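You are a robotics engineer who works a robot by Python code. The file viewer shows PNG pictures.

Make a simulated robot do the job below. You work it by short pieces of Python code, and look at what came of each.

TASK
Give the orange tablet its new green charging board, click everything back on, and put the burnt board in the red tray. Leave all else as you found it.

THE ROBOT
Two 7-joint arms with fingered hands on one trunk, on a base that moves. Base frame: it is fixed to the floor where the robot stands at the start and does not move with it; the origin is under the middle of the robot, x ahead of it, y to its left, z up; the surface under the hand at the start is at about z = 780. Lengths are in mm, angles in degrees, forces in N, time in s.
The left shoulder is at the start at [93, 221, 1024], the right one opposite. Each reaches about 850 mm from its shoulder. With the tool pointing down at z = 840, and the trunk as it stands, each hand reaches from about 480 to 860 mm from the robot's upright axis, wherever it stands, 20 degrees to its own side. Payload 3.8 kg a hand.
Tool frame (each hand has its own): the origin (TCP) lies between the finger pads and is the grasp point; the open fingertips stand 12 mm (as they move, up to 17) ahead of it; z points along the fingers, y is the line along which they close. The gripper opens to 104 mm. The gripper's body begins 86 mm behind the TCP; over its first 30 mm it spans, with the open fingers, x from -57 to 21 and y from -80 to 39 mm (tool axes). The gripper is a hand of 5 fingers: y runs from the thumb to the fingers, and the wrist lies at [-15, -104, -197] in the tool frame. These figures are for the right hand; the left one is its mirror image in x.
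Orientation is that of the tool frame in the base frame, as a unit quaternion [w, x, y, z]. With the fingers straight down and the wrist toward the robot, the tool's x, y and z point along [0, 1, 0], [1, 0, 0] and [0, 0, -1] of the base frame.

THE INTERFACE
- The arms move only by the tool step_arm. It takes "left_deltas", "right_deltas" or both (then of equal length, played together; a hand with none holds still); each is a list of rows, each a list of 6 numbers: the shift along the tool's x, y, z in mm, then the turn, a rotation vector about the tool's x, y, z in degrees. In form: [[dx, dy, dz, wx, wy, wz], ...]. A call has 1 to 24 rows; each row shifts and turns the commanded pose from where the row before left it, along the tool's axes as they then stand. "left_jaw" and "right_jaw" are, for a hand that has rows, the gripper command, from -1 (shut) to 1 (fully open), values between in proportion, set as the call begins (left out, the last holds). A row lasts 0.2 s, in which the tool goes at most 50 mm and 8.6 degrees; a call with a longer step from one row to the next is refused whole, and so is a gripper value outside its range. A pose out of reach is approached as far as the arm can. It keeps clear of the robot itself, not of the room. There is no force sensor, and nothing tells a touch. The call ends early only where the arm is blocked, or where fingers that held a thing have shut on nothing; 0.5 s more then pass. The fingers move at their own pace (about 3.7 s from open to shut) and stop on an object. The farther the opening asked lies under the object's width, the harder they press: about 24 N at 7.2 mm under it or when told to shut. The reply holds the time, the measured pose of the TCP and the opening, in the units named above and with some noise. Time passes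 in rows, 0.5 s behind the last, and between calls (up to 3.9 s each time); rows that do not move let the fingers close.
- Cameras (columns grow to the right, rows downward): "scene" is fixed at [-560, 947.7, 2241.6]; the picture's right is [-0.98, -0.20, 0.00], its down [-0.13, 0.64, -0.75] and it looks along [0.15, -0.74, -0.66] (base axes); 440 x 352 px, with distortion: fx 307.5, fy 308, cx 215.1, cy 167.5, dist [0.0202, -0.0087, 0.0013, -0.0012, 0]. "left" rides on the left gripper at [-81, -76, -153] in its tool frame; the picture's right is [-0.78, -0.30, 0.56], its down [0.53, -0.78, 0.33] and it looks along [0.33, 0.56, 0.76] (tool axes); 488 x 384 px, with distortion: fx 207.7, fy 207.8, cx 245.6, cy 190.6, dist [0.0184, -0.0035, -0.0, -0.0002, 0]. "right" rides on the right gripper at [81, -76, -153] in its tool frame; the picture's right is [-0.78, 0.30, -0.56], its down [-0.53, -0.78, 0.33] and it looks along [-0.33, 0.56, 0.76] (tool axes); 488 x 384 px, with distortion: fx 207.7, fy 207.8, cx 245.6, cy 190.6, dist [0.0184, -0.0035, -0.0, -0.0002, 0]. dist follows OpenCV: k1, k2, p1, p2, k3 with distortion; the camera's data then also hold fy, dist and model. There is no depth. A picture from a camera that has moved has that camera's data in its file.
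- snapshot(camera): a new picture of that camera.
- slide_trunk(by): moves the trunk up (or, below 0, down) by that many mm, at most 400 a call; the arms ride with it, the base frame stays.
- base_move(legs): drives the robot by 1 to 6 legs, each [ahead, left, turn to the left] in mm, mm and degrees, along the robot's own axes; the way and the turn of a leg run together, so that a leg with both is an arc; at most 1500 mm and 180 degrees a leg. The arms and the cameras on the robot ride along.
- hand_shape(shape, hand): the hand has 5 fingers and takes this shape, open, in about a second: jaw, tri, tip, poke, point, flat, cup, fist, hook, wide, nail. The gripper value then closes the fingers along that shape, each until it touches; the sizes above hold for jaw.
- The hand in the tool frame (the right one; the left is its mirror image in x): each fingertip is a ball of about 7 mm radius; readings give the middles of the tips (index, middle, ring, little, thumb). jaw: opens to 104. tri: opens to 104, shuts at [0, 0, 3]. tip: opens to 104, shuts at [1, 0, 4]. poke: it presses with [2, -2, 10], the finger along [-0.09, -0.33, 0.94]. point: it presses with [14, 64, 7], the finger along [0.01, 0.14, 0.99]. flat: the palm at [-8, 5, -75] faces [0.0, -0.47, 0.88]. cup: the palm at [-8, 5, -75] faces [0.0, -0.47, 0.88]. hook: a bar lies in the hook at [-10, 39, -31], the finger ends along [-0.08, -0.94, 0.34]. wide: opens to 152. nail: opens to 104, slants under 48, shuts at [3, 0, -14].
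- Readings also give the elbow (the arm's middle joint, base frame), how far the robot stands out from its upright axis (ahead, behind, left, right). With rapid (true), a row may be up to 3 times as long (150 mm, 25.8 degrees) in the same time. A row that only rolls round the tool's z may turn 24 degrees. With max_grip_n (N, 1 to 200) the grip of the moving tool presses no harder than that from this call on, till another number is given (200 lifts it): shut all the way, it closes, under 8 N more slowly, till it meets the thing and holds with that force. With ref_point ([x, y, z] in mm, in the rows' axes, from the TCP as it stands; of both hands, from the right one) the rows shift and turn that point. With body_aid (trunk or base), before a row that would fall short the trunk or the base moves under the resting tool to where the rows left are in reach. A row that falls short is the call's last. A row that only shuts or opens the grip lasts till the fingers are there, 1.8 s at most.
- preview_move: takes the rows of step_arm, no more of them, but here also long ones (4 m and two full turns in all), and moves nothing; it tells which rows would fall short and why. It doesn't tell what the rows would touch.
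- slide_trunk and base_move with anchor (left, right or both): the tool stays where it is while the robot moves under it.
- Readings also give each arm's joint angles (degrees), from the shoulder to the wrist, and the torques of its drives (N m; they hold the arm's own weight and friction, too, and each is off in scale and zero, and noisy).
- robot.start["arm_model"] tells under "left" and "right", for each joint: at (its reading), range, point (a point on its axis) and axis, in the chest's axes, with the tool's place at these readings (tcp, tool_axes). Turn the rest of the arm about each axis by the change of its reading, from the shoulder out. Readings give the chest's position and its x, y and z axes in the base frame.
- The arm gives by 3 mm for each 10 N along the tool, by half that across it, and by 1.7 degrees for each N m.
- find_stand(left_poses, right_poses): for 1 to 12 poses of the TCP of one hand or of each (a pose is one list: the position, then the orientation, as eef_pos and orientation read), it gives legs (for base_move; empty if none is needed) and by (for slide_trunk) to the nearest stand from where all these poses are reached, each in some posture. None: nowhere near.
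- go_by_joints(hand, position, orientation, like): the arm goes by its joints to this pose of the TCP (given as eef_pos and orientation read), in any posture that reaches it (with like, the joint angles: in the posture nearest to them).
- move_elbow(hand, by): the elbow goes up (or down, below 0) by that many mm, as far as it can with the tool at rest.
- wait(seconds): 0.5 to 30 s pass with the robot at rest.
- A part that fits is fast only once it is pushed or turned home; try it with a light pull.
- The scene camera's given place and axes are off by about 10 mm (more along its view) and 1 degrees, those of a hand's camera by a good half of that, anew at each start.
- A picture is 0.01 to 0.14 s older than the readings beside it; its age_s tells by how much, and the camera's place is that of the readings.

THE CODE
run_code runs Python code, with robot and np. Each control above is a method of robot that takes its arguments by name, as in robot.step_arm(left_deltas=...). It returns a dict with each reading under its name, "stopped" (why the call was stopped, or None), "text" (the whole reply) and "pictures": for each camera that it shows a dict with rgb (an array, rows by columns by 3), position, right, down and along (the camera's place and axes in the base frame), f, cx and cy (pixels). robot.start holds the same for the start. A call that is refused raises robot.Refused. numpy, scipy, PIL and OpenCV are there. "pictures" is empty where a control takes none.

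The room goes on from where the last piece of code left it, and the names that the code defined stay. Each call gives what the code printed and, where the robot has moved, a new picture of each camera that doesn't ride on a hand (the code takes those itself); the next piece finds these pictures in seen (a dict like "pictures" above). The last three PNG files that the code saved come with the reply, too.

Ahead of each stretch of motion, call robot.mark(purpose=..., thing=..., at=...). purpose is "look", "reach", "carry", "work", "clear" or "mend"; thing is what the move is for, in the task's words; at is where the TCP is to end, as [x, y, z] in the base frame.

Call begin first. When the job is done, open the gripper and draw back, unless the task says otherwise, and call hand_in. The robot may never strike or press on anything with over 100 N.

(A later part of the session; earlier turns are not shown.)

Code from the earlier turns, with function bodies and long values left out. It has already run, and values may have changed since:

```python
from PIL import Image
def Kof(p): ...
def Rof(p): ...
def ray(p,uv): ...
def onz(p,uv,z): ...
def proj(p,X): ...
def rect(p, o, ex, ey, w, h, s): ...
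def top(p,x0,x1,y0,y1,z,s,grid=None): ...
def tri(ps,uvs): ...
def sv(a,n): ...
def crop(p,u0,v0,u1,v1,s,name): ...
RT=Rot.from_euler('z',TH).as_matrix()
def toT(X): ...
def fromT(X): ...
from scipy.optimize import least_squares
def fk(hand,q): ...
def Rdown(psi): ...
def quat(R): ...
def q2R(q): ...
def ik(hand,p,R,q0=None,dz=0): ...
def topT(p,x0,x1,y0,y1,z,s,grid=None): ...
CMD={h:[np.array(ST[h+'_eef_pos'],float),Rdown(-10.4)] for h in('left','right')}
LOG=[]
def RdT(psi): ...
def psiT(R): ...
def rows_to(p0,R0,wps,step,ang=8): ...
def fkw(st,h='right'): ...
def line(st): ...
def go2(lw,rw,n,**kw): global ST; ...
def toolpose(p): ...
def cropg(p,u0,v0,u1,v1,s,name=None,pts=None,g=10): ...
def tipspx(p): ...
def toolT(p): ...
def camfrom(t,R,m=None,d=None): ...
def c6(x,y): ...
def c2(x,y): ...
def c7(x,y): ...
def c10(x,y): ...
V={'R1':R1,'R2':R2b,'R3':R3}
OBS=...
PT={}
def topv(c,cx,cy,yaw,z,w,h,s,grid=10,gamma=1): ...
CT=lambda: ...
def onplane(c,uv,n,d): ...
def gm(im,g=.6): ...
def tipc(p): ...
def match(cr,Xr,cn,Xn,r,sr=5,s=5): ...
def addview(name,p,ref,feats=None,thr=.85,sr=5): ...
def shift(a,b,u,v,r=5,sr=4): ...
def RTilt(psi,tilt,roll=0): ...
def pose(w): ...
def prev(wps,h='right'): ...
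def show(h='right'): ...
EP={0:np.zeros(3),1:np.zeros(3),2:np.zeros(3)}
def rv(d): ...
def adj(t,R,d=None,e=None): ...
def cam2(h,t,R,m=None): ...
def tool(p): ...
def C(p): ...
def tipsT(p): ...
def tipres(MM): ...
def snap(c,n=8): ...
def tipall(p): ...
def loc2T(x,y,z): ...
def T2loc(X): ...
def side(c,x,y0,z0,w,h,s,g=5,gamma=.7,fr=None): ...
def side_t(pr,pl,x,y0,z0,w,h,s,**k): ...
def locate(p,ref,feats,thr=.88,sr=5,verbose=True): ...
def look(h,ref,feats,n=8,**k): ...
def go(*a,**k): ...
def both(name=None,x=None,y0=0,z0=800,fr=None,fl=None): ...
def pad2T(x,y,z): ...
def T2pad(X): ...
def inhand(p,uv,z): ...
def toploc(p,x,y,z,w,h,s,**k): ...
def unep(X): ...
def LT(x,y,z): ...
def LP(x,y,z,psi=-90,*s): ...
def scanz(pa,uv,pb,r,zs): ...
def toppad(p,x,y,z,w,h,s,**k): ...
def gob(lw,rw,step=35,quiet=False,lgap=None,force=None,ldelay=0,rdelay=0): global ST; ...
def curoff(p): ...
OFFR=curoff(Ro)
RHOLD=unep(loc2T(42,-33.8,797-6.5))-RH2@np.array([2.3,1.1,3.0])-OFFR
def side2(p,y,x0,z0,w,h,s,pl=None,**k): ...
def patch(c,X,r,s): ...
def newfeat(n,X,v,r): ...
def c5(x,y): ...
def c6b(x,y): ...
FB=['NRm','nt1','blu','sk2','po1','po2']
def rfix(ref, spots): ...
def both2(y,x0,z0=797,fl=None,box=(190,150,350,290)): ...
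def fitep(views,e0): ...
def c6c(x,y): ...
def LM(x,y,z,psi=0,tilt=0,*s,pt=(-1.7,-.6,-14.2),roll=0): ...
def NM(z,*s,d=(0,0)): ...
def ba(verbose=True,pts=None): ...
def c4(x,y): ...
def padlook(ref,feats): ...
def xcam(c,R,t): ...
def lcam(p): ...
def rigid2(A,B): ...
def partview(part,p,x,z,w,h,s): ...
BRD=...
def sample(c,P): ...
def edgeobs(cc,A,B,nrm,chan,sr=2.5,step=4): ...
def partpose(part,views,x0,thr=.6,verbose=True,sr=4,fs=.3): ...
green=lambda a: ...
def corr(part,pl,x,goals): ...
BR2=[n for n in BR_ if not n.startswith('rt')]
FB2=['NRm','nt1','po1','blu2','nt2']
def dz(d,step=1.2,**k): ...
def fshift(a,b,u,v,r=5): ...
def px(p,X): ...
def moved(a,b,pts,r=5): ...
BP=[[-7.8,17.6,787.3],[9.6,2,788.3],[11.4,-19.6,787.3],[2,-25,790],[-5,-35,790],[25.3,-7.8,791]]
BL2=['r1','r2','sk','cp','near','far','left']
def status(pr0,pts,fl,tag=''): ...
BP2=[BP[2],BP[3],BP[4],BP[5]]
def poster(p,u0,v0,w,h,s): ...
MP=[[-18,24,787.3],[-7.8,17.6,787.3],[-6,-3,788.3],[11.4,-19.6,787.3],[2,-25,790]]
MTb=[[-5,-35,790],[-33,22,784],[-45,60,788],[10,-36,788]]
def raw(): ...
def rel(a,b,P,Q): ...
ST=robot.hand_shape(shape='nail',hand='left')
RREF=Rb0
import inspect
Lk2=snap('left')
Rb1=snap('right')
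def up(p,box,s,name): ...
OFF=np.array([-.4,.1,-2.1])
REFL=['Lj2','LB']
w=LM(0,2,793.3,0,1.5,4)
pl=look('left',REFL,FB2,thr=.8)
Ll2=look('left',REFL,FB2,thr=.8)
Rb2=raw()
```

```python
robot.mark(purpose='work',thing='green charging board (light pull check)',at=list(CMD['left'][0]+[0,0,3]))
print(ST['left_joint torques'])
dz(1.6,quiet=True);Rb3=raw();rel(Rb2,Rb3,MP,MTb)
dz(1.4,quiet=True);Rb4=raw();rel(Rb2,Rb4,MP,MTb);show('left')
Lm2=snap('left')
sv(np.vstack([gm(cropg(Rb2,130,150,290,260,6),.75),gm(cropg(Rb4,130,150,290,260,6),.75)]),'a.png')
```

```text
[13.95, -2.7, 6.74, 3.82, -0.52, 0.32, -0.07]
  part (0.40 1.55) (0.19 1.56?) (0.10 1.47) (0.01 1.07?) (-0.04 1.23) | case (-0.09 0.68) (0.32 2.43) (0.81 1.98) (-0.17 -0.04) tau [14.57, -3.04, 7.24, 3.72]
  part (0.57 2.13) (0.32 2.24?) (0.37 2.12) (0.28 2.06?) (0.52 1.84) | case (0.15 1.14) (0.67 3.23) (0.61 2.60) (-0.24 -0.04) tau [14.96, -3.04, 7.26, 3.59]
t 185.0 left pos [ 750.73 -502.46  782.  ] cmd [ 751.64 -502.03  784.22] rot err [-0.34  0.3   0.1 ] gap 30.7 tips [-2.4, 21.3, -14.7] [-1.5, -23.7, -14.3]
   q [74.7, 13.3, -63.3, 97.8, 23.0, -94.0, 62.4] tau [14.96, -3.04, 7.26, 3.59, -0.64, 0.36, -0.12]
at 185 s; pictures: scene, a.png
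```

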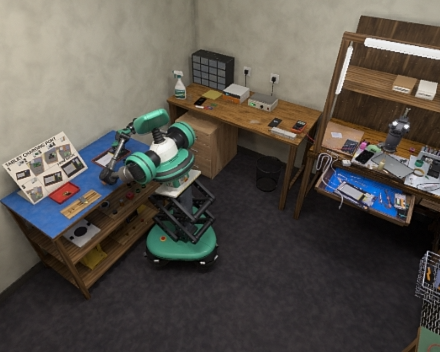

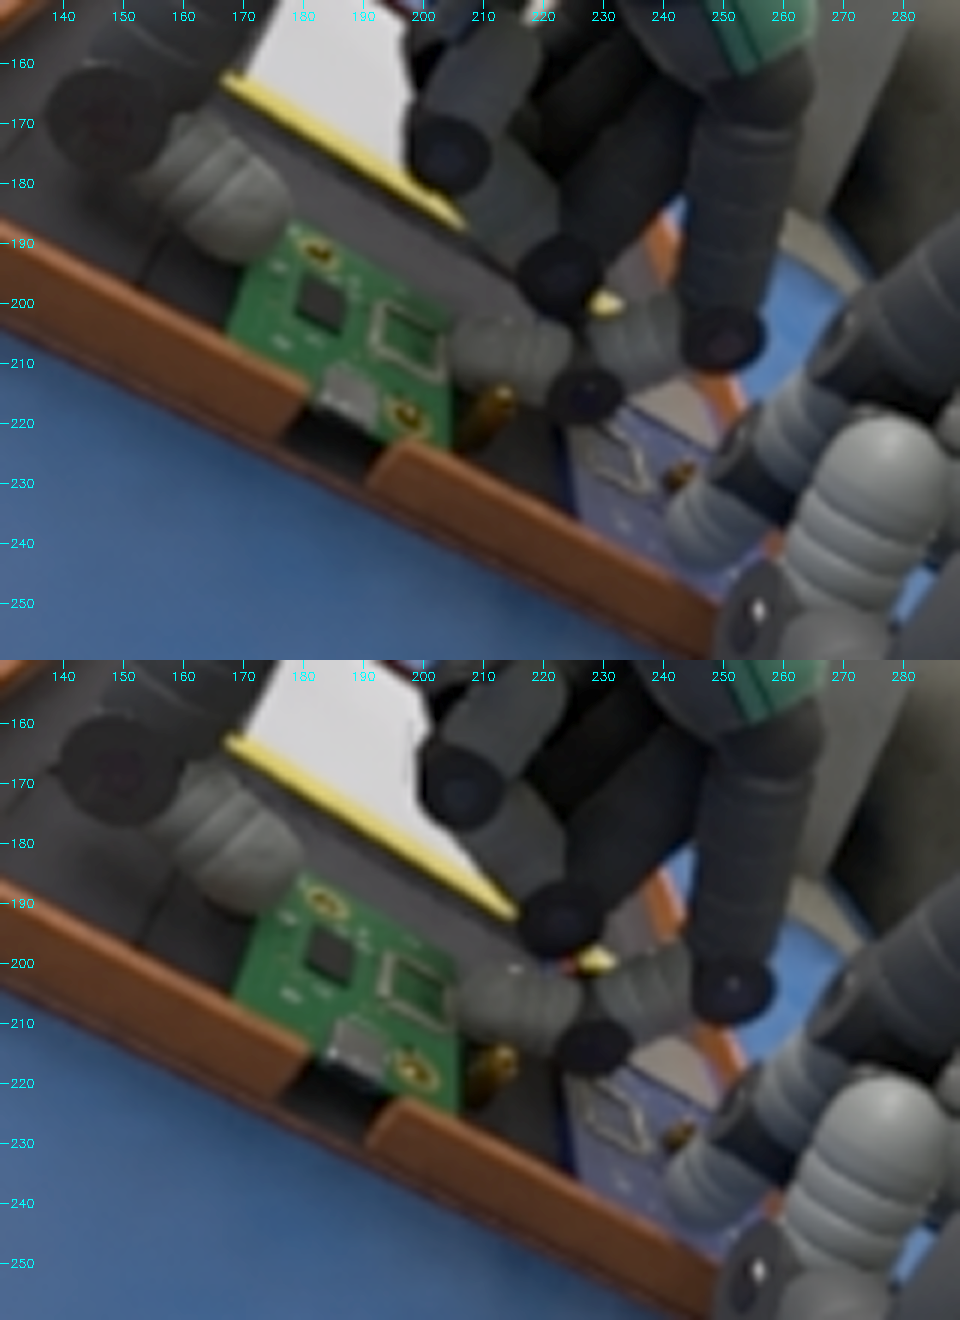

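```python
for h,p_,R_,s in LOG:
    if h=='left':
        print('%.1f'%s['time'] if 'time' in s else [k for k in s if 'time' in k], 'cmd',T2loc(toT(p_)).round(1),'act z %.1f'%s['left_eef_pos'][2],'gap',s['left_finger_gap'],'tau',s['left_joint torques'])
```

```text
.1 gap 36.5 tau [6.17, 10.01, 8.13, -0.52, 0.68, -0.06, -0.08]
59.1 cmd [ 35.7  12.8 825. ] act z 827.6 gap 36.4 tau [17.61, -1.09, 6.53, 3.8, 0.52, 0.57, -0.04]
60.3 cmd [ 40.3   2.5 791.6] act z 792.1 gap 19.4 tau [18.53, -1.15, 6.16, 3.95, 0.6, 0.44, -0.05]
61.2 cmd [ 41.    2.1 783.1] act z 782.5 gap 18.6 tau [17.15, -1.18, 5.92, 3.8, 0.5, 0.45, -0.14]
62.7 cmd [ 41.    2.1 783.1] act z 782.2 gap 6.6 tau [18.02, -0.45, 6.11, 3.74, 0.36, 0.26, -0.09]
64.4 cmd [ 41.    2.1 796.6] act z 794.2 gap 6.5 tau [18.06, -2.21, 6.29, 3.32, 0.57, 0.37, -0.03]
68.3 cmd [-226.7  411.1  800. ] act z 797.6 gap 6.0 tau [6.13, 8.56, 8.18, -0.17, 0.6, -0.03, 0.0]
69.6 cmd [-225.9  412.1  786.7] act z 788.2 gap 6.9 tau [5.06, 9.02, 6.11, 0.28, 0.27, 0.11, -0.15]
70.6 cmd [-227.9  412.1  786.7] act z 787.7 gap 6.9 tau [3.65, 7.72, 5.6, 0.12, 0.05, 0.23, -0.22]
72.9 cmd [-181.2  298.1  777.2] act z 776.5 gap 5.4 tau [7.23, 6.63, 7.0, 1.41, 0.5, 0.29, -0.12]
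74.4 cmd [-181.2  298.1  777.2] act z 773.9 gap 21.9 tau [8.54, 6.56, 8.21, 1.39, 0.63, 0.28, -0.08]
80.9 cmd [-38.9   1.8 785.4] act z 782.5 gap 42.3 tau [15.47, -0.8, 7.68, 3.46, 0.45, 0.57, -0.09]
82.0 cmd [-38.9   1.8 785.4] act z 782.9 gap 38.4 tau [15.28, -0.6, 7.6, 2.72, 0.19, 0.11, -0.13]
84.1 cmd [-38.9   1.8 800.4] act z 797.9 gap 37.4 tau [15.83, -1.12, 8.0, 3.16, 0.44, 0.65, -0.12]
86.6 cmd [-132.2   55.9  782.6] act z 780.2 gap 37.4 tau [12.45, -0.08, 7.06, 2.41, 0.21, 0.61, -0.08]
87.9 cmd [-132.2   55.9  783. ] act z 780.7 gap 47.4 tau [12.98, -0.17, 7.85, 2.9, 0.4, 0.66, -0.07]
91.2 cmd [ -0.6   9.1 814.4] act z 812.3 gap 47.4 tau [14.73, -1.33, 7.65, 3.15, -0.76, 0.52, -0.11]
92.5 cmd [  2.8   6.8 788.3] act z 785.2 gap 36.9 tau [15.33, -1.48, 8.08, 3.41, -0.65, 0.33, -0.09]
93.4 cmd [  2.4   7.5 782.8] act z 781.0 gap 36.5 tau [14.74, -1.77, 7.69, 3.22, -0.72, 0.44, -0.07]
96.5 cmd [  2.4   7.5 782.8] act z 779.5 gap 1.5 tau [13.7, -2.49, 6.44, 4.18, 0.22, -0.03, -0.17]
97.6 cmd [  3.3   7.5 793. ] act z 790.5 gap 0.0 tau [15.48, -1.93, 7.68, 3.09, -0.69, 0.37, -0.06]
99.3 cmd [ -7.7   7.4 793. ] act z 790.1 gap 37.3 tau [14.56, -1.52, 7.81, 3.15, -0.75, 0.34, -0.06]
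101.0 cmd [ -8.6   4.1 781.8] act z 781.2 gap 37.6 tau [12.36, -1.34, 6.76, 2.9, -0.46, 0.27, -0.05]
102.3 cmd [ -8.6   4.1 782. ] act z 781.1 gap 30.5 tau [12.57, -2.17, 6.23, 2.67, -0.44, 0.38, -0.08]
104.3 cmd [ -8.6   4.1 800.1] act z 799.3 gap 29.7 tau [14.19, -2.38, 7.88, 2.89, -0.85, 0.5, -0.12]
108.7 cmd [-76.2 515.9 812. ] act z 811.9 gap 29.8 tau [10.88, 7.24, 8.49, 1.43, 0.66, 0.32, -0.11]
110.2 cmd [-77.2 515.9 778.5] act z 777.6 gap 29.9 tau [9.32, 8.6, 7.85, 1.84, 0.58, 0.3, -0.15]
110.5 cmd [-77.2 515.9 777.5] act z 777.5 gap 29.9 tau [10.17, 7.61, 7.64, 1.22, 0.41, 0.34, -0.15]
111.7 cmd [-77.2 515.9 777.5] act z 777.2 gap 38.6 tau [9.54, 7.87, 7.36, 1.53, 0.52, 0.31, -0.13]
114.3 cmd [-233.4  582.1  806.2] act z 803.8 gap 40.5 tau [1.82, 9.08, 7.89, -1.8, 0.15, 0.59, -0.08]
115.5 cmd [-235.3  579.7  789.5] act z 788.3 gap 40.5 tau [2.61, 9.06, 7.56, -1.89, 0.24, 0.77, -0.15]
116.4 cmd [-235.1  581.   787.8] act z 786.1 gap 40.5 tau [2.69, 10.07, 7.43, -1.46, 0.21, 0.63, -0.1]
117.5 cmd [-235.1  581.   787.8] act z 787.4 gap 30.3 tau [1.93, 9.44, 6.99, -1.7, 0.08, 0.49, -0.08]
123.0 cmd [ -9.1   1.4 790. ] act z 787.6 gap 27.9 tau [14.12, -2.25, 6.92, 4.03, -0.8, 0.53, -0.02]
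124.0 cmd [ -9.    2.9 784.5] act z 782.0 gap 27.9 tau [14.29, -1.9, 6.89, 3.89, -0.71, 0.33, -0.08]
124.4 cmd [ -9.7   1.7 784.2] act z 780.9 gap 27.9 tau [14.5, -3.19, 6.85, 3.8, -0.56, 0.46, -0.05]
125.8 cmd [ -9.4   2.  779.6] act z 778.1 gap 28.5 tau [13.94, -2.2, 6.28, 3.68, -0.51, 0.28, -0.07]
126.7 cmd [ -9.4   2.  775.1] act z 777.6 gap 29.6 tau [10.15, -1.48, 4.22, 2.32, 0.04, 0.21, -0.09]
127.5 cmd [ -9.4   2.  771.6] act z 777.2 gap 30.4 tau [8.9, -0.52, 3.32, 0.78, 0.18, 0.12, -0.18]
128.8 cmd [ -9.4   2.  782.8] act z 781.1 gap 29.1 tau [14.95, -2.97, 7.15, 3.99, -0.57, 0.36, -0.09]
130.9 cmd [ -8.9   2.4 779.3] act z 776.9 gap 29.1 tau [13.96, -1.76, 6.96, 3.86, -0.79, 0.32, -0.05]
132.4 cmd [ -8.9   2.4 767.3] act z 776.6 gap 31.5 tau [4.93, 0.54, 0.92, -0.18, 0.76, -0.68, -0.25]
133.7 cmd [ -8.9   2.4 779.6] act z 778.0 gap 28.9 tau [14.38, -1.78, 7.03, 3.06, -0.66, 0.04, -0.18]
134.1 cmd [ -8.9   2.4 780.8] act z 778.2 gap 29.1 tau [14.76, -2.43, 7.24, 3.85, -0.68, 0.12, -0.1]
134.5 cmd [ -8.9   2.4 781.8] act z 779.0 gap 29.1 tau [15.2, -2.32, 7.32, 3.75, -0.85, 0.07, -0.19]
136.3 cmd [ -8.9   2.4 779.6] act z 777.9 gap 28.8 tau [13.48, -1.78, 6.35, 3.86, -0.66, 0.35, -0.05]
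137.6 cmd [ -8.9   2.4 779.6] act z 776.9 gap 37.9 tau [14.65, -3.09, 7.24, 3.89, -0.67, 0.4, -0.09]
138.4 cmd [ -8.8   2.3 790.9] act z 788.8 gap 37.9 tau [14.85, -3.03, 7.11, 3.56, -0.58, 0.3, -0.15]
140.3 cmd [ -8.1   3.9 789.5] act z 787.8 gap 0.0 tau [14.28, -2.69, 7.28, 3.88, -0.72, 0.41, -0.07]
141.4 cmd [ -8.1   3.9 783. ] act z 781.9 gap 0.0 tau [12.92, -2.54, 6.03, 3.28, -0.62, 0.37, -0.08]
143.0 cmd [ -8.1   3.9 772. ] act z 781.5 gap 0.0 tau [5.86, -1.0, 1.0, 0.91, 1.23, -0.4, -0.27]
144.2 cmd [ -8.1   3.9 788.5] act z 786.8 gap 0.0 tau [14.39, -3.14, 7.05, 3.76, -0.76, 0.49, -0.09]
145.9 cmd [ -8.6   2.1 788.9] act z 786.6 gap 37.1 tau [14.17, -2.43, 7.14, 3.95, -0.71, 0.45, -0.09]
147.0 cmd [ -8.6   2.1 781.2] act z 778.2 gap 37.1 tau [14.06, -2.18, 6.66, 3.85, -0.76, 0.51, -0.06]
148.1 cmd [ -8.6   2.1 781.2] act z 778.3 gap 30.6 tau [13.99, -3.31, 6.71, 4.15, -0.56, 0.33, -0.07]
148.8 cmd [ -8.6   2.1 782.5] act z 780.7 gap 29.7 tau [14.58, -4.01, 7.12, 4.34, -0.54, 0.74, 0.03]
149.4 cmd [ -8.6   2.1 783.5] act z 780.3 gap 28.9 tau [14.5, -3.74, 7.11, 4.9, -0.54, 1.0, 0.0]
149.9 cmd [ -8.6   2.1 784.5] act z 782.4 gap 28.8 tau [15.07, -4.61, 7.2, 4.64, -0.5, 0.95, 0.02]
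150.4 cmd [ -8.6   2.1 785.5] act z 781.8 gap 28.5 tau [15.12, -3.82, 7.05, 4.39, -0.48, 0.6, -0.06]
152.3 cmd [ -8.2   2.9 786.5] act z 783.9 gap 29.1 tau [14.09, -2.08, 7.25, 3.96, -0.71, 0.34, -0.06]
154.1 cmd [ -7.9   4.3 780.4] act z 778.1 gap 29.5 tau [13.65, -1.47, 6.43, 2.8, -0.63, 0.02, -0.12]
155.4 cmd [ -7.9   4.3 780.4] act z 777.0 gap 39.1 tau [14.32, -2.97, 6.99, 3.83, -0.7, 0.35, -0.06]
156.8 cmd [ -4.9   0.3 816.1] act z 813.0 gap 37.7 tau [13.76, -2.89, 6.87, 3.42, -0.86, 0.38, -0.04]
159.9 cmd [  0.8 -11.4 806.7] act z 805.5 gap 0.1 tau [13.87, -2.88, 7.1, 3.94, -0.94, 0.5, -0.03]
161.2 cmd [ -0.  -11.9 798.1] act z 797.5 gap 0.1 tau [12.52, -2.13, 6.04, 2.92, -0.38, 0.26, -0.16]
162.0 cmd [ -0.  -11.9 792.8] act z 797.2 gap 0.1 tau [7.65, -1.21, 2.64, 1.98, 0.78, -0.09, -0.19]
163.1 cmd [ -0.  -11.9 787.5] act z 797.2 gap 0.1 tau [3.65, -0.71, -0.21, 0.0, 2.09, -0.54, -0.3]
164.2 cmd [ -0.  -11.9 782.2] act z 795.8 gap 0.1 tau [0.42, 0.51, -2.3, -0.97, 2.87, -1.25, -0.39]
165.5 cmd [ -0.  -11.9 804.1] act z 802.9 gap 0.1 tau [14.41, -3.25, 7.37, 3.9, -0.76, 0.34, -0.09]
168.8 cmd [-17.3  10.  782.6] act z 796.2 gap 0.1 tau [2.03, 0.94, -1.77, -1.57, 2.3, -0.77, -0.35]
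170.1 cmd [-17.3  10.  804.1] act z 802.0 gap 0.1 tau [13.62, -2.88, 7.15, 3.39, -0.88, 0.47, -0.04]
173.1 cmd [-10.2  -1.2 782.6] act z 796.8 gap 0.1 tau [0.55, 0.57, -2.41, -1.67, 2.77, -0.83, -0.38]
175.0 cmd [-10.2  -1.2 804.1] act z 803.1 gap 0.1 tau [13.47, -2.33, 7.25, 4.0, -0.93, 0.5, -0.06]
175.9 cmd [ -8.5   1.6 816.3] act z 813.9 gap 0.1 tau [14.57, -3.15, 6.97, 3.42, -0.6, 0.34, -0.16]
179.5 cmd [ -8.6   1.6 815.3] act z 814.4 gap 38.3 tau [14.04, -2.16, 7.11, 3.84, -0.69, 0.4, -0.06]
181.2 cmd [ -8.6   1.6 789.3] act z 787.3 gap 38.3 tau [14.2, -2.2, 6.96, 4.05, -0.79, 0.45, -0.04]
182.1 cmd [ -8.6   2.4 781.2] act z 779.0 gap 38.3 tau [14.11, -2.15, 7.12, 4.1, -0.79, 0.48, -0.07]
183.8 cmd [ -8.6   2.4 781.2] act z 779.3 gap 30.8 tau [13.95, -2.7, 6.74, 3.82, -0.52, 0.32, -0.07]
184.5 cmd [ -8.6   2.4 782.8] act z 781.5 gap 30.8 tau [14.57, -3.04, 7.24, 3.72, -0.68, 0.35, -0.08]
185.0 cmd [ -8.6   2.4 784.2] act z 782.0 gap 30.7 tau [14.96, -3.04, 7.26, 3.59, -0.64, 0.36, -0.12]
at 185 s; pictures: none, as the robot has not moved
```

```python
print({k:v for k,v in BRD.items() if k in('c','f','e')}, list(BRD))
Rb1['st']=RREF['st'];Rb1['d']=RREF['d'];Rb1['ep']=RREF['ep']
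locate(Lk2,REFL,FB2,thr=.8)
xs=partpose(BRD,[(Lk2,BL2),(Rb1,BR2)],np.zeros(6))
xs2=partpose(BRD,[(Ll2,BL2),(Rb2,BR2)],xs)
locate(Lm2,REFL,FB2,thr=.8)
xs3=partpose(BRD,[(Lm2,BL2),(Rb4,BR2)],xs+[0,0,2,0,0,0])
MTb=[[-8,-36,786],[10,-36,788],[-69,-33,790],[25.3,-7.8,792]]
rel(Rb1,Rb2,MP,MTb);rel(Rb1,Rb4,MP,MTb)
```

```text
{'c': [0, 0, np.float64(787.2688996832272)], 'f': {'r1': (array([ -7.7 ,  17.48, 787.27]), 5), 'r2': (array([ 11.29, -19.42, 787.27]), 5), 'sk': (array([  9.46,   1.74, 788.47]), array([ 7.5, 10.5])), 'cp': (array([ -6.  ,  -1.4 , 788.22]), array([5.5, 8.5])), 'c1': ([-17, -26, np.float64(787.2688996832272)], 5), 'c2': ([17, -26, np.float64(787.2688996832272)], 3)}, 'e': {'near': ([-18.0, -25, np.float64(787.2688996832272)], [-18.0, -9, np.float64(787.2688996832272)], [-1, 0, 0]), 'far': ([18.3, -25, np.float64(787.2688996832272)], [18.3, -13, np.float64(787.2688996832272)], [1, 0, 0]), 'farL': ([18.3, 14, np.float64(787.2688996832272)], [18.3, 20, np.float64(787.2688996832272)], [1, 0, 0]), 'rt1': ([-16, -27.8, np.float64(786.6688996832272)], [-6, -27.8, np.float64(786.6688996832272)], [0, -1, 0]), 'rt2': ([9, -27.8, np.float64(786.6688996832272)], [16, -27.8, np.float64(786.6688996832272)], [0, -1, 0]), 'left': ([-14, 24.2, np.float64(787.2688996832272)], [4, 24.2, np.float64(787.2688996832272)], [0, 1, 0]), 'leftR': ([-8, 24.2, np.float64(787.2688996832272)], [14, 24.2, np.float64(787.2688996832272)], [0, 1, 0])}} ['c', 'ref', 'f', 'chan', 'e']
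left loc ['NRm', 'po1', 'nt2'] rms 0.01 d [ 0.19  0.21  0.03 -0.    0.02 -0.05] 
    tcp [  0.96   3.19 787.33] tcp-cmd [9.55 0.14 3.11] rot [ 0.44 -0.31 -3.07] tips [ 26.91   1.88 802.34 -26.49   0.27 801.26]
part offset [ 0.06 -1.55  1.2 ] rot [ 1.88 -1.82  0.34] sd [0.24 0.28 0.38 0.74 0.8  0.64]
    l:r1 0.75[-0.4 -0.2] l:r2 0.75[-0.1 -0.6] l:sk 0.84[-0.3 -1.2] l:cp 0.92[-0.5 -0.5] r:r1 0.66[-0.8 -0.2] r:r2 0.60[-1.   0.4] r:sk 0.75[-0.3  0.5] r:cp 0.82[-0.6 -0.6] l:near n5 -0.26/0.07 l:far n4 0.19/0.11 l:left n5 0.04/0.17 r:near n4 1.37/0.43 r:far n3 -0.89/0.73 r:leftR n6 -0.28/0.60
part offset [-1.35 -2.    1.3 ] rot [ 2.23 -1.06  1.5 ] sd [0.3  0.31 0.47 0.81 0.85 0.62]
    l:r1 0.62[-0.3  0.1] l:r2 0.73[-0.  -1.2] l:sk 0.83[-0.2 -0.9] l:cp 0.94[-0.1 -0.6] r:r2 0.64[-1.3  0.7] r:sk 0.78[-0.9  0.2] r:cp 0.85[-1.1 -0.6] l:near n5 -0.29/0.15 l:far n4 0.19/0.14 l:left n5 0.16/0.25 r:near n4 1.26/0.11 r:far n3 -0.88/1.40 r:leftR n6 -0.29/0.50
left loc ['NRm', 'nt1', 'nt2'] rms 0.62 d [ 0.2   0.54  0.   -0.01  0.06 -0.01] 
    tcp [  0.66   3.71 782.  ] tcp-cmd [ 9.28  0.69 -2.22] rot [ 0.28 -0.29 -3.19] tips [ 21.49   1.2  797.34 -23.47   2.19 795.55]
part offset [-0.29 -1.19  3.31] rot [ 2.63 -2.02  1.24] sd [0.22 0.28 0.37 0.78 0.89 0.61]
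    l:r1 0.75[-0.2 -0.1] l:r2 0.84[-0.1 -0.7] l:sk 0.86[-0.5 -0.9] l:cp 0.94[-0.5 -0.5] r:r1 0.63[-0.5  0.2] r:r2 0.65[-0.7  0.7] r:sk 0.67[-0.2  0.1] r:cp 0.85[-0.3 -0.6] l:near n5 -0.52/0.13 l:far n4 0.23/0.13 l:left n5 0.02/0.23 r:near n5 0.73/0.21 r:far n3 -1.07/0.05 r:leftR n6 -0.22/0.57
  part (3.79 -0.41?) (-0.61 0.12?) (-1.05 0.12) (-0.44 -0.02) (-0.83 0.13) | case (-0.06 0.08) (0.26 -0.04) (-0.00 0.00) (-0.05 1.15?) tau [14.96, -3.04, 7.26, 3.59]
  part (5.15 1.40?) (-0.61 2.51?) (-0.71 2.27) (-0.02 1.00?) (-0.70 1.81) | case (-0.08 0.03) (-0.03 -0.08) (-0.11 -0.00) (0.03 0.45?) tau [14.96, -3.04, 7.26, 3.59]
at 185 s; pictures: none, as the robot has not moved
```

```python
Rb1b=dict(Rb1)
pts=np.array([loc2T(*q) for q in [(-68.8,-33.8,790.6),(-70.3,-35.3,780.5),(25.3,-7.8,794),(67.3,4.7,794),(51.8,2,788.3),(-7.8,17.6,787.3),(11.4,-19.7,787.3),(-7,-35.3,790.6),(10,-35.3,790.6),(-43.1,64.9,787.7)]])
sv(np.vstack([gm(cropg(V['Rw'],80,130,280,270,5,pts=proj(C(V['Rw']),pts)),.75),gm(cropg(Rb1,80,130,280,270,5,pts=proj(C(Rb1),pts)),.75)]),'a.png')
print(RREF['d'],RREF['ep'],V['Rw']['d'],V['Rw']['ep'],RREF['st']['right_eef_pos'],ST['right_eef_pos'])
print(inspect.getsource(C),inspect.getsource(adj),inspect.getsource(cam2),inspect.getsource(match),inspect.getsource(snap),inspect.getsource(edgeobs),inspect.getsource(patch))
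```

```text
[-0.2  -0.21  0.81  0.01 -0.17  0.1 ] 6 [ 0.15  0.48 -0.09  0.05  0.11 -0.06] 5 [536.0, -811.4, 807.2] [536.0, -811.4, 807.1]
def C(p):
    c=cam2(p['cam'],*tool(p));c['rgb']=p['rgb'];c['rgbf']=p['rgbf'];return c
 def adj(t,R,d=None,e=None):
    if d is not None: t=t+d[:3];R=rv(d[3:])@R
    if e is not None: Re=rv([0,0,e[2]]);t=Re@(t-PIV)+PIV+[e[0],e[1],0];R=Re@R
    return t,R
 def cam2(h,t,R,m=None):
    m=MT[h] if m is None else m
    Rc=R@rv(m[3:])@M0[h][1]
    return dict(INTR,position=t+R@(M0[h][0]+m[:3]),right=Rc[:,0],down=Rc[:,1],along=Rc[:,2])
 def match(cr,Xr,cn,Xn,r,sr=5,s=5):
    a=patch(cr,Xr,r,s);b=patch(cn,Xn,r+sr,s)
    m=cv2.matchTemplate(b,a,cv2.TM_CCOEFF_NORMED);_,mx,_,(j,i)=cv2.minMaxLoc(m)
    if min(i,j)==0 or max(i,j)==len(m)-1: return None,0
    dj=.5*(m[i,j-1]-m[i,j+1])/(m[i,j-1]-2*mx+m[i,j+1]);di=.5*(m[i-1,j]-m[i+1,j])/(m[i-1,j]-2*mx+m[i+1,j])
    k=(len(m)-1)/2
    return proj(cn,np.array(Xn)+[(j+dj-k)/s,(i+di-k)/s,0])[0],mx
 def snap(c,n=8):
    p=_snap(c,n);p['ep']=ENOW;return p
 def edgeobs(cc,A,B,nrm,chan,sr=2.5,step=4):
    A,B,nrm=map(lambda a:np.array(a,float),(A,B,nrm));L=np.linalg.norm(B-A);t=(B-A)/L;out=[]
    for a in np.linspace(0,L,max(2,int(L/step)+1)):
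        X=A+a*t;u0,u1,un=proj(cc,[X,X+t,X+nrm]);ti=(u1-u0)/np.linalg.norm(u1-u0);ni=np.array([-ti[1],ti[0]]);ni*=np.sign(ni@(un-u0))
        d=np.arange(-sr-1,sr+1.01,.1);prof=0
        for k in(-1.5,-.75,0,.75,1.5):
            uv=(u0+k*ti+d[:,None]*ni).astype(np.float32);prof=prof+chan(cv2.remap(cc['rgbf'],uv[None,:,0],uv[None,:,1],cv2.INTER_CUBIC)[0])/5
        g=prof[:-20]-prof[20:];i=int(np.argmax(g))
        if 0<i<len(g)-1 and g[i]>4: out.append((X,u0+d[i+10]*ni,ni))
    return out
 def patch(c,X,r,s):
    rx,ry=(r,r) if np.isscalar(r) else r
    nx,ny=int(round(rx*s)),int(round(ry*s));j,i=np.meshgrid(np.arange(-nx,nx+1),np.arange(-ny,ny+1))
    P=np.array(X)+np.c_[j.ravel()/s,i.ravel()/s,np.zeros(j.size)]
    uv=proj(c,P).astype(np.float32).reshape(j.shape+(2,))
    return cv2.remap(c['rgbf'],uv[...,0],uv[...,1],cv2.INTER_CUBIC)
at 185 s; pictures: a.png
```

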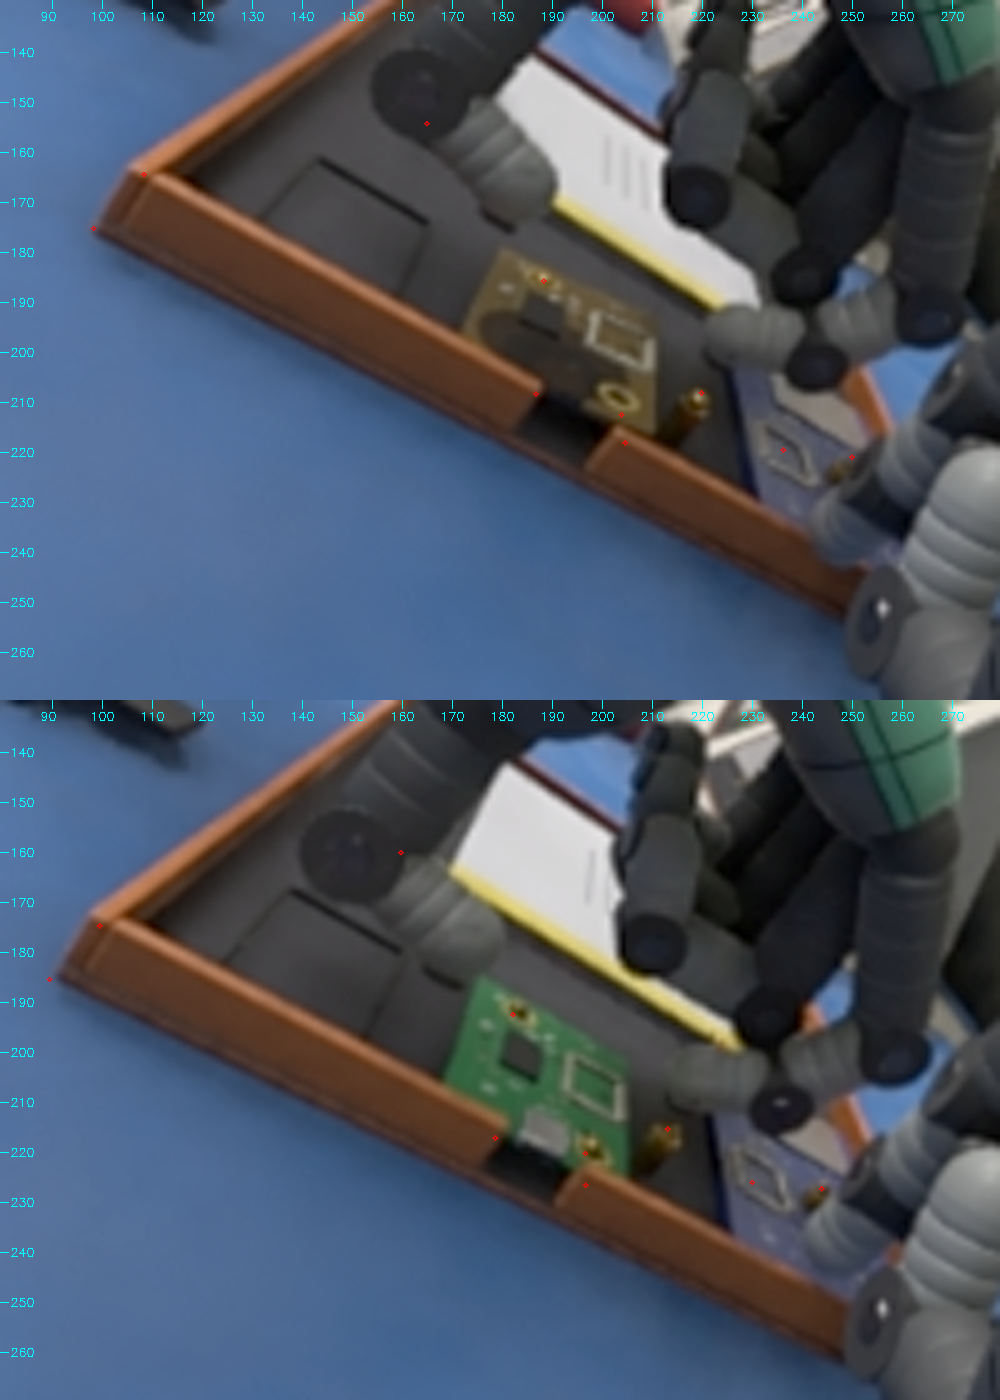

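```python
cw=C(V['Rw'])
spots=[((107,165),790.,5),((143,163),784,7),((186,208),790,3),((204,217),790,3),((219,210),793,3),((235,220),788,6),((101,174),781.5,5),((198,222),784,3),((184,215),784,3)]
X=[];U=[]
for uv,z,r_ in spots:
    Xr=onz(cw,uv,z)[0];u,q=match(cw,Xr,C(Rb1),Xr,r_,5)
    print(uv,T2loc(Xr).round(1),q,None if u is None else u-proj(C(Rb1),Xr)[0])
    if q>.85: X.append(Xr);U.append(u)
X=np.array(X);U=np.array(U);tp=toolT(Rb1)
s=least_squares(lambda d:np.r_[(proj(cam2('right',*adj(*tp,d,EP[6])),X)-U).ravel()/.2,d/[1.5,1.5,1,.5,.5,.5]],np.zeros(6),loss='soft_l1');print(s.x,(s.fun[:-6]*.2).round(2))
Rb1['d']=s.x;RREF=Rb1;V['Rb1']=Rb1
for p_ in (Rb2,Rb3,Rb4): p_['d']=s.x
xs=partpose(BRD,[(Lk2,BL2),(Rb1,BR2)],np.zeros(6))
xs2=partpose(BRD,[(Ll2,BL2),(Rb2,BR2)],xs)
xs3=partpose(BRD,[(Lm2,BL2),(Rb4,BR2)],xs+[0,0,2,0,0,0])
sv(np.hstack([toploc(Lk2,0,0,787.3,72,56,9,gamma=.7),toploc(V['Lz'],0,0,787.3,72,56,9,gamma=.7)]),'a.png')
sv(np.hstack([toploc(Rb1,0,0,787.3,72,56,9,gamma=.7),toploc(V['Rs'],0,0,787.3,72,56,9,gamma=.7)]),'b.png')
```

```text
(107, 165) [-69.2 -34.4 790. ] 0.9970202445983887 [ 1.09 -0.93]
(143, 163) [-54.4  16.6 784. ] 0.987190842628479 [ 1.   -1.18]
(186, 208) [ -7.4 -34.3 790. ] 0.9288334250450134 [ 1.24 -1.17]
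(204, 217) [  9.8 -32.9 790. ] 0.8708835244178772 [-1.42  1.77]
(219, 210) [ 24.9 -10.5 793. ] 0.6863245368003845 [1.7  2.04]
(235, 220) [ 50.1  -0.1 788. ] 0 None
(101, 174) [-69.5 -33.9 781.5] 0.9954854846000671 [ 1.21 -1.27]
(198, 222) [  7.9 -34.3 784. ] 0.9923430681228638 [ 1.64 -1.24]
(184, 215) [ -5.4 -34.9 784. ] 0.9900931119918823 [ 1.54 -1.56]
[-0.42 -0.27 -0.86 -0.28  0.02 -0.03] [ 0.07 -0.21 -0.01  0.01  0.05 -0.    2.72 -2.96 -0.01  0.16 -0.33  0.05 -0.23  0.38]
part offset [ 0.68 -0.44 -0.66] rot [ 1.18 -2.07  0.58] sd [0.17 0.27 0.28 0.58 0.76 0.49]
    l:r1 0.74[-0.1  0.1] l:r2 0.75[-0.5 -0.1] l:sk 0.85[-0.4 -0.6] l:cp 0.92[-0.5 -0.1] r:r1 0.65[-0.3 -0. ] r:r2 0.60[0.  0.1] r:sk 0.76[0.4 0.3] r:cp 0.82[ 0.2 -0.6] l:near n5 -0.14/0.14 l:far n4 -0.11/0.11 l:left n5 -0.25/0.22 r:near n4 0.26/0.29 r:far n3 -0.56/0.15 r:leftR n6 -0.09/0.71
part offset [-0.47 -0.71 -0.64] rot [ 1.31 -2.25  0.97] sd [0.21 0.31 0.35 0.61 0.81 0.53]
    l:r1 0.62[-0.2  0.2] l:r2 0.73[-0.5 -0.7] l:sk 0.83[-0.4 -0.5] l:cp 0.95[-0.3 -0.2] r:r2 0.64[-0.2  0.3] r:sk 0.77[0.1 0.1] r:cp 0.85[-0.1 -0.5] l:near n5 -0.19/0.10 l:far n4 0.05/0.13 l:left n5 -0.15/0.23 r:near n4 0.28/0.13 r:far n3 -0.77/0.08 r:leftR n6 -0.22/0.68
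part offset [ 0.16 -0.19  1.61] rot [ 1.93 -2.61  0.93] sd [0.18 0.26 0.29 0.6  0.77 0.45]
    l:r1 0.75[0.1 0.3] l:r2 0.84[-0.3 -0. ] l:sk 0.86[-0.5 -0.3] l:cp 0.95[-0.5 -0. ] r:r1 0.62[0.  0.3] r:r2 0.64[0.  0.2] r:sk 0.66[ 0.4 -0.1] r:cp 0.85[ 0.3 -0.8] l:near n5 -0.14/0.15 l:far n4 -0.19/0.15 l:left n5 -0.34/0.26 r:near n5 0.04/0.17 r:far n4 -0.34/0.14 r:leftR n6 0.00/0.62
at 185 s; pictures: a.png, b.png
```

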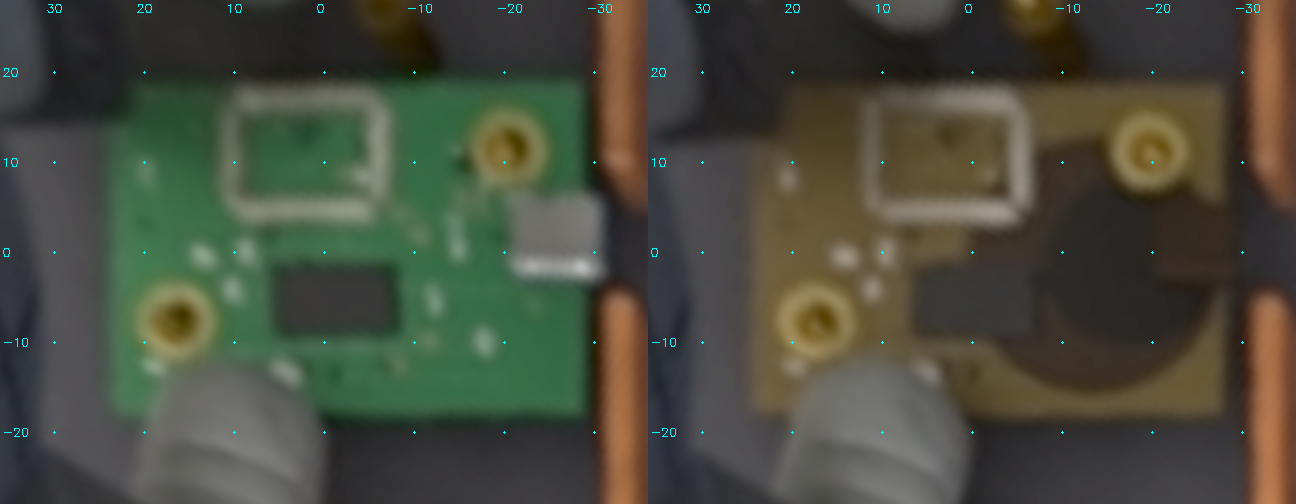

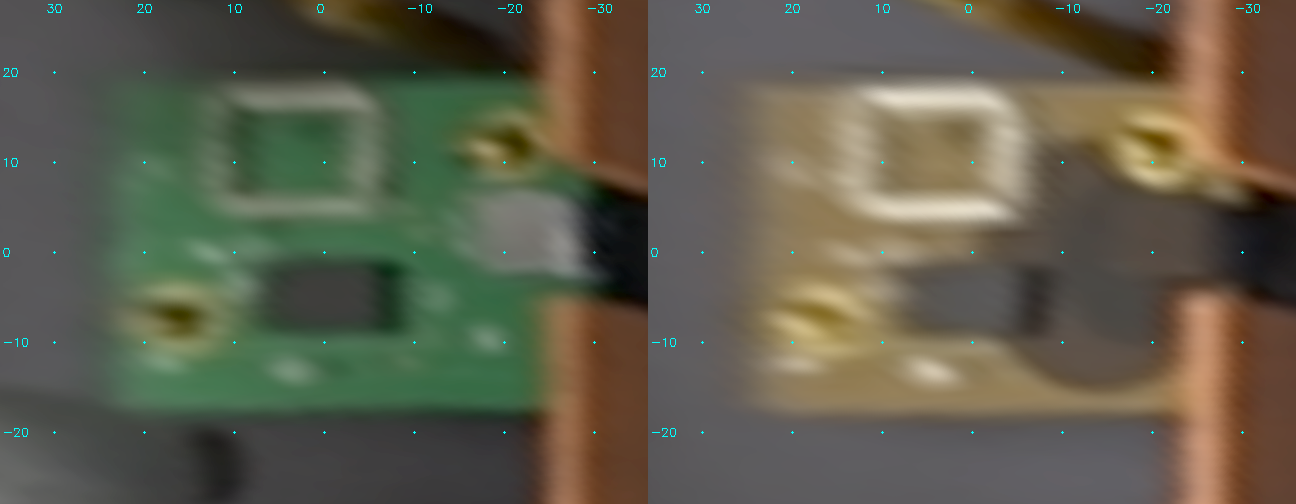

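```python
robot.mark(purpose='mend',thing='green charging board',at=list(CMD['left'][0]+[0,0,18]))
dz(18,step=5,force=12,hold=1)
Ln2=look('left',REFL,FB2+['po1','po2','blu'],thr=.85);Rb5=raw()
x=partpose(BRD,[(Ln2,BL2),(Rb5,BR2)],xs3+[0,0,18,0,0,0])
sv(np.vstack([gm(cropg(Rb5,130,140,290,250,6),.75),gm(cropg(Ln2,190,160,350,290,6),.75)]),'a.png')
```

```text
t 186.1 left pos [ 749.76 -500.91  800.1 ] cmd [ 751.64 -502.03  802.22] rot err [-0.34  0.3   0.  ] gap 30.0 tips [-2.4, 21.3, -14.7] [-1.5, -23.7, -14.3]
   q [76.1, 12.9, -61.9, 98.5, 24.1, -96.1, 61.7] tau [14.39, -3.1, 7.07, 3.6, -0.63, 0.36, -0.11]
left loc ['NRm', 'nt1', 'nt2', 'blu'] rms 0.16 d [ 0.39 -0.38  0.16  0.02 -0.11  0.  ] 
    tcp [ -0.12   4.33 800.26] tcp-cmd [ 8.54  1.36 -1.96] rot [ 0.3  -0.46 -3.08] tips [ 20.66   1.84 815.66 -24.3    2.75 813.73]
part offset [-1.04 -0.42 20.38] rot [ 0.82 -2.98  0.95] sd [0.23 0.29 0.32 0.51 0.81 0.51]
    l:r1 0.78[0.  0.2] l:r2 0.97[-0.5 -0.4] l:sk 0.77[-0.5 -0.5] l:cp 0.95[-0.6 -0.1] r:r2 0.84[0.1 0.2] r:sk 0.64[0.2 0.3] r:cp 0.82[-0.  -0.7] l:near n5 -0.19/0.13 l:far n4 0.05/0.21 l:left n5 -0.17/0.23 r:near n5 0.32/0.06 r:far n4 -0.31/0.04 r:leftR n5 -0.04/0.38
at 186 s; pictures: scene, a.png
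```

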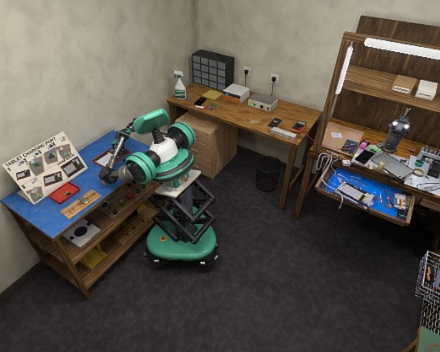

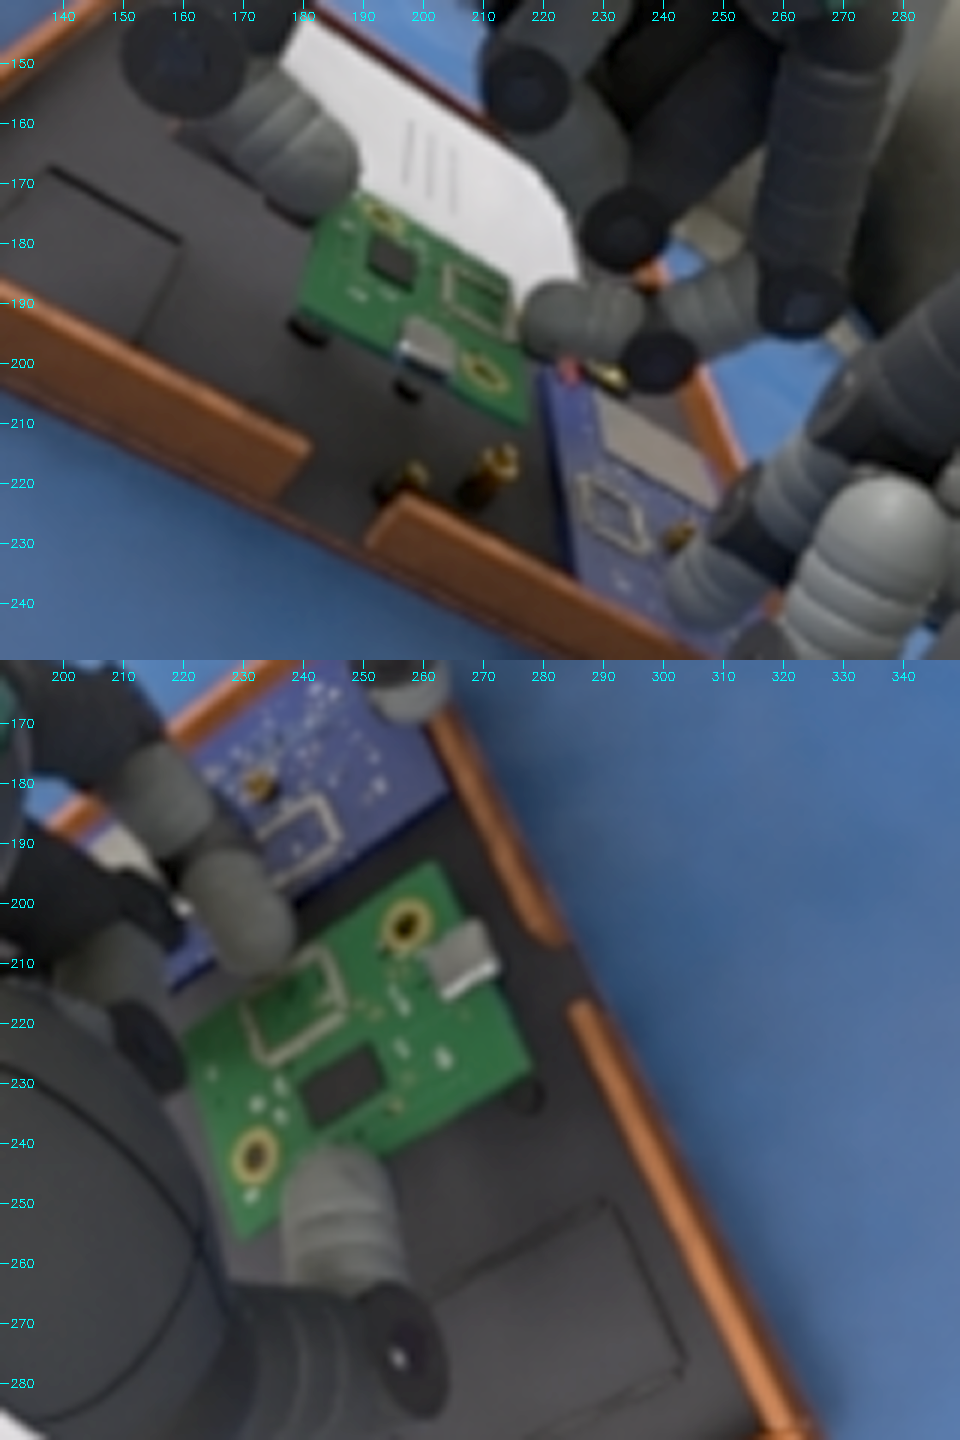

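```python
w=corr(BRD,Ln2,x,[(-.2,-.1,3.6,1.2,-2.3,.3,5)])
robot.mark(purpose='carry',thing='green charging board',at=list(fromT(w[0][0]-[0,0,4])))
go(w,'left')
FB3=['NRm','nt1','nt2','po1','po2','blu']
Lo2=look('left',REFL,FB3,thr=.88);Rb6=raw()
x=partpose(BRD,[(Lo2,BL2),(Rb6,BR2)],np.array([0,0,3.6,1.2,-2.2,.3]))
sv(np.vstack([gm(cropg(Rb6,130,140,290,250,6),.75),gm(cropg(Lo2,190,160,350,290,6),.75)]),'a.png')
```

```text
t 187.4 left pos [ 750.85 -501.97  783.5 ] cmd [ 752.44 -501.68  785.46] rot err [-0.17  0.07 -0.07] gap 29.9 tips [-2.4, 21.3, -14.7] [-1.5, -23.7, -14.3]
   q [74.7, 13.2, -62.5, 97.6, 23.7, -94.4, 61.3] tau [14.02, -2.36, 7.38, 4.33, -0.63, 0.43, -0.15]
left loc ['NRm', 'nt1', 'nt2', 'blu'] rms 0.28 d [-0.26  0.97  0.82 -0.02 -0.04  0.05] 
    tcp [  0.31   4.62 784.32] tcp-cmd [ 8.19  1.26 -1.15] rot [ 0.04 -0.21 -2.96] tips [ 21.33   1.91 799.37 -23.65   3.22 798.18]
part offset [-0.32 -0.01  4.  ] rot [ 2.06 -2.56  0.46] sd [0.17 0.26 0.28 0.61 0.73 0.46]
    l:r1 0.78[-0.   0.1] l:r2 0.96[-0.4 -0.3] l:sk 0.80[-0.4 -0.5] l:cp 0.94[-0.6 -0.1] r:r1 0.78[-0.4 -0. ] r:r2 0.94[0.2 0.3] r:sk 0.68[0.4 0.2] r:cp 0.84[ 0.3 -0.5] l:near n5 -0.12/0.08 l:far n4 -0.07/0.13 l:left n5 -0.18/0.25 r:near n5 0.18/0.04 r:far n4 -0.37/0.04 r:leftR n6 -0.11/0.62
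at 187 s; pictures: scene, a.png
```

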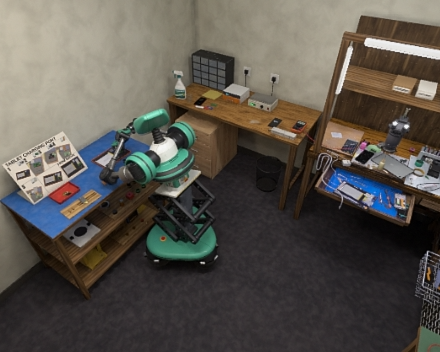

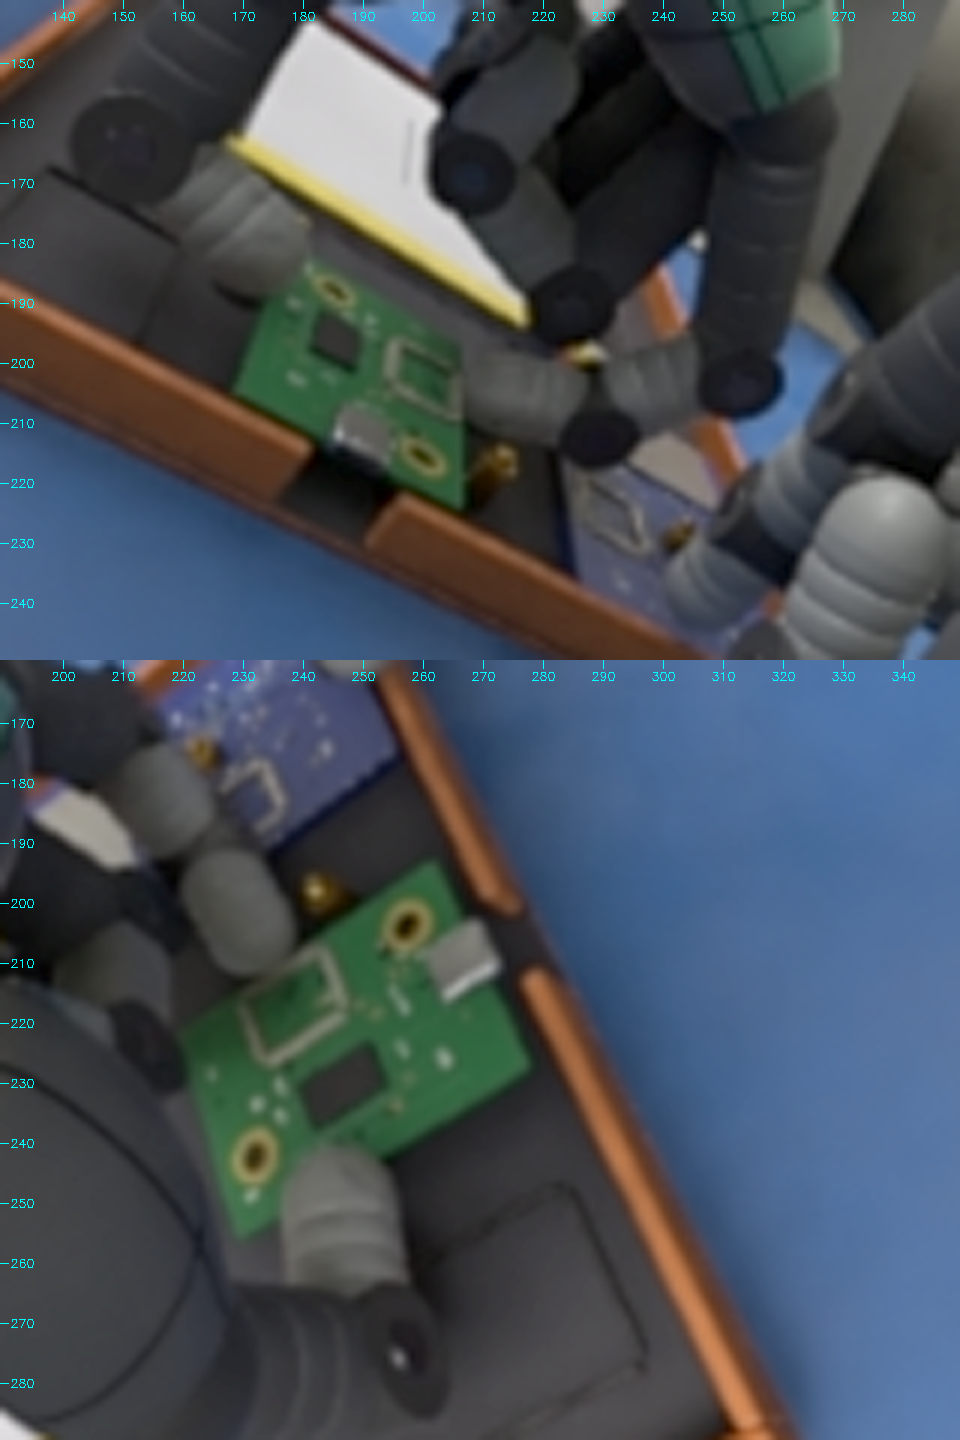

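```python
go([(toT(CMD['left'][0])+[.2,0,-4.8],RT.T@CMD['left'][1])],'left',step=1.6)
Lp2=look('left',REFL,FB3,thr=.88);Rb7=raw()
x=partpose(BRD,[(Lp2,BL2),(Rb7,BR2)],np.array([0,0,-.5,1.2,-2.2,.3]))
rel(Rb1,Rb7,MP,MTb)
sv(np.vstack([gm(cropg(Rb7,130,140,290,250,6),.75),gm(cropg(Lp2,190,160,350,290,6),.75)]),'a.png')
```

```text
t 188.4 left pos [ 749.29 -500.56  779.2 ] cmd [ 752.64 -501.68  780.66] rot err [-0.27  0.   -0.14] gap 30.0 tips [-2.4, 21.3, -14.7] [-1.5, -23.7, -14.3]
   q [74.3, 13.1, -62.8, 97.3, 23.3, -93.9, 61.5] tau [13.53, -3.18, 6.34, 4.36, -0.3, 0.66, -0.02]
left loc ['NRm', 'nt2', 'blu'] rms 0.27 d [ 1.32 -0.87 -0.14  0.08 -0.15 -0.01] 
    tcp [  0.34   4.19 779.06] tcp-cmd [ 7.99  0.84 -1.6 ] rot [ 0.06 -0.42 -2.96] tips [ 21.3    1.48 794.19 -23.68   2.8  792.84]
part offset [-0.27 -0.48 -1.18] rot [ 1.81 -2.66  0.95] sd [0.2  0.3  0.33 0.71 0.79 0.56]
    l:r1 0.62[-0.1  0.2] l:r2 0.72[-0.5 -0.4] l:sk 0.78[-0.4 -0.5] l:cp 0.95[-0.4 -0.2] r:sk 0.74[0.2 0.3] r:cp 0.84[-0.  -0.2] l:near n5 -0.13/0.10 l:far n4 -0.12/0.12 l:left n5 -0.22/0.29 r:near n4 0.18/0.24 r:far n3 -0.85/0.12 r:leftR n6 -0.17/0.73
  part (3.84 -0.10?) (-0.59 -0.16) (-1.08 -0.11) (-0.84 -0.23?) (-0.81 -0.44) | case (-0.00 -0.44) (-0.03 -0.49) (-0.21 -0.20) (nan nan?) tau [13.53, -3.18, 6.34, 4.36]
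at 188 s; pictures: scene, a.png
```

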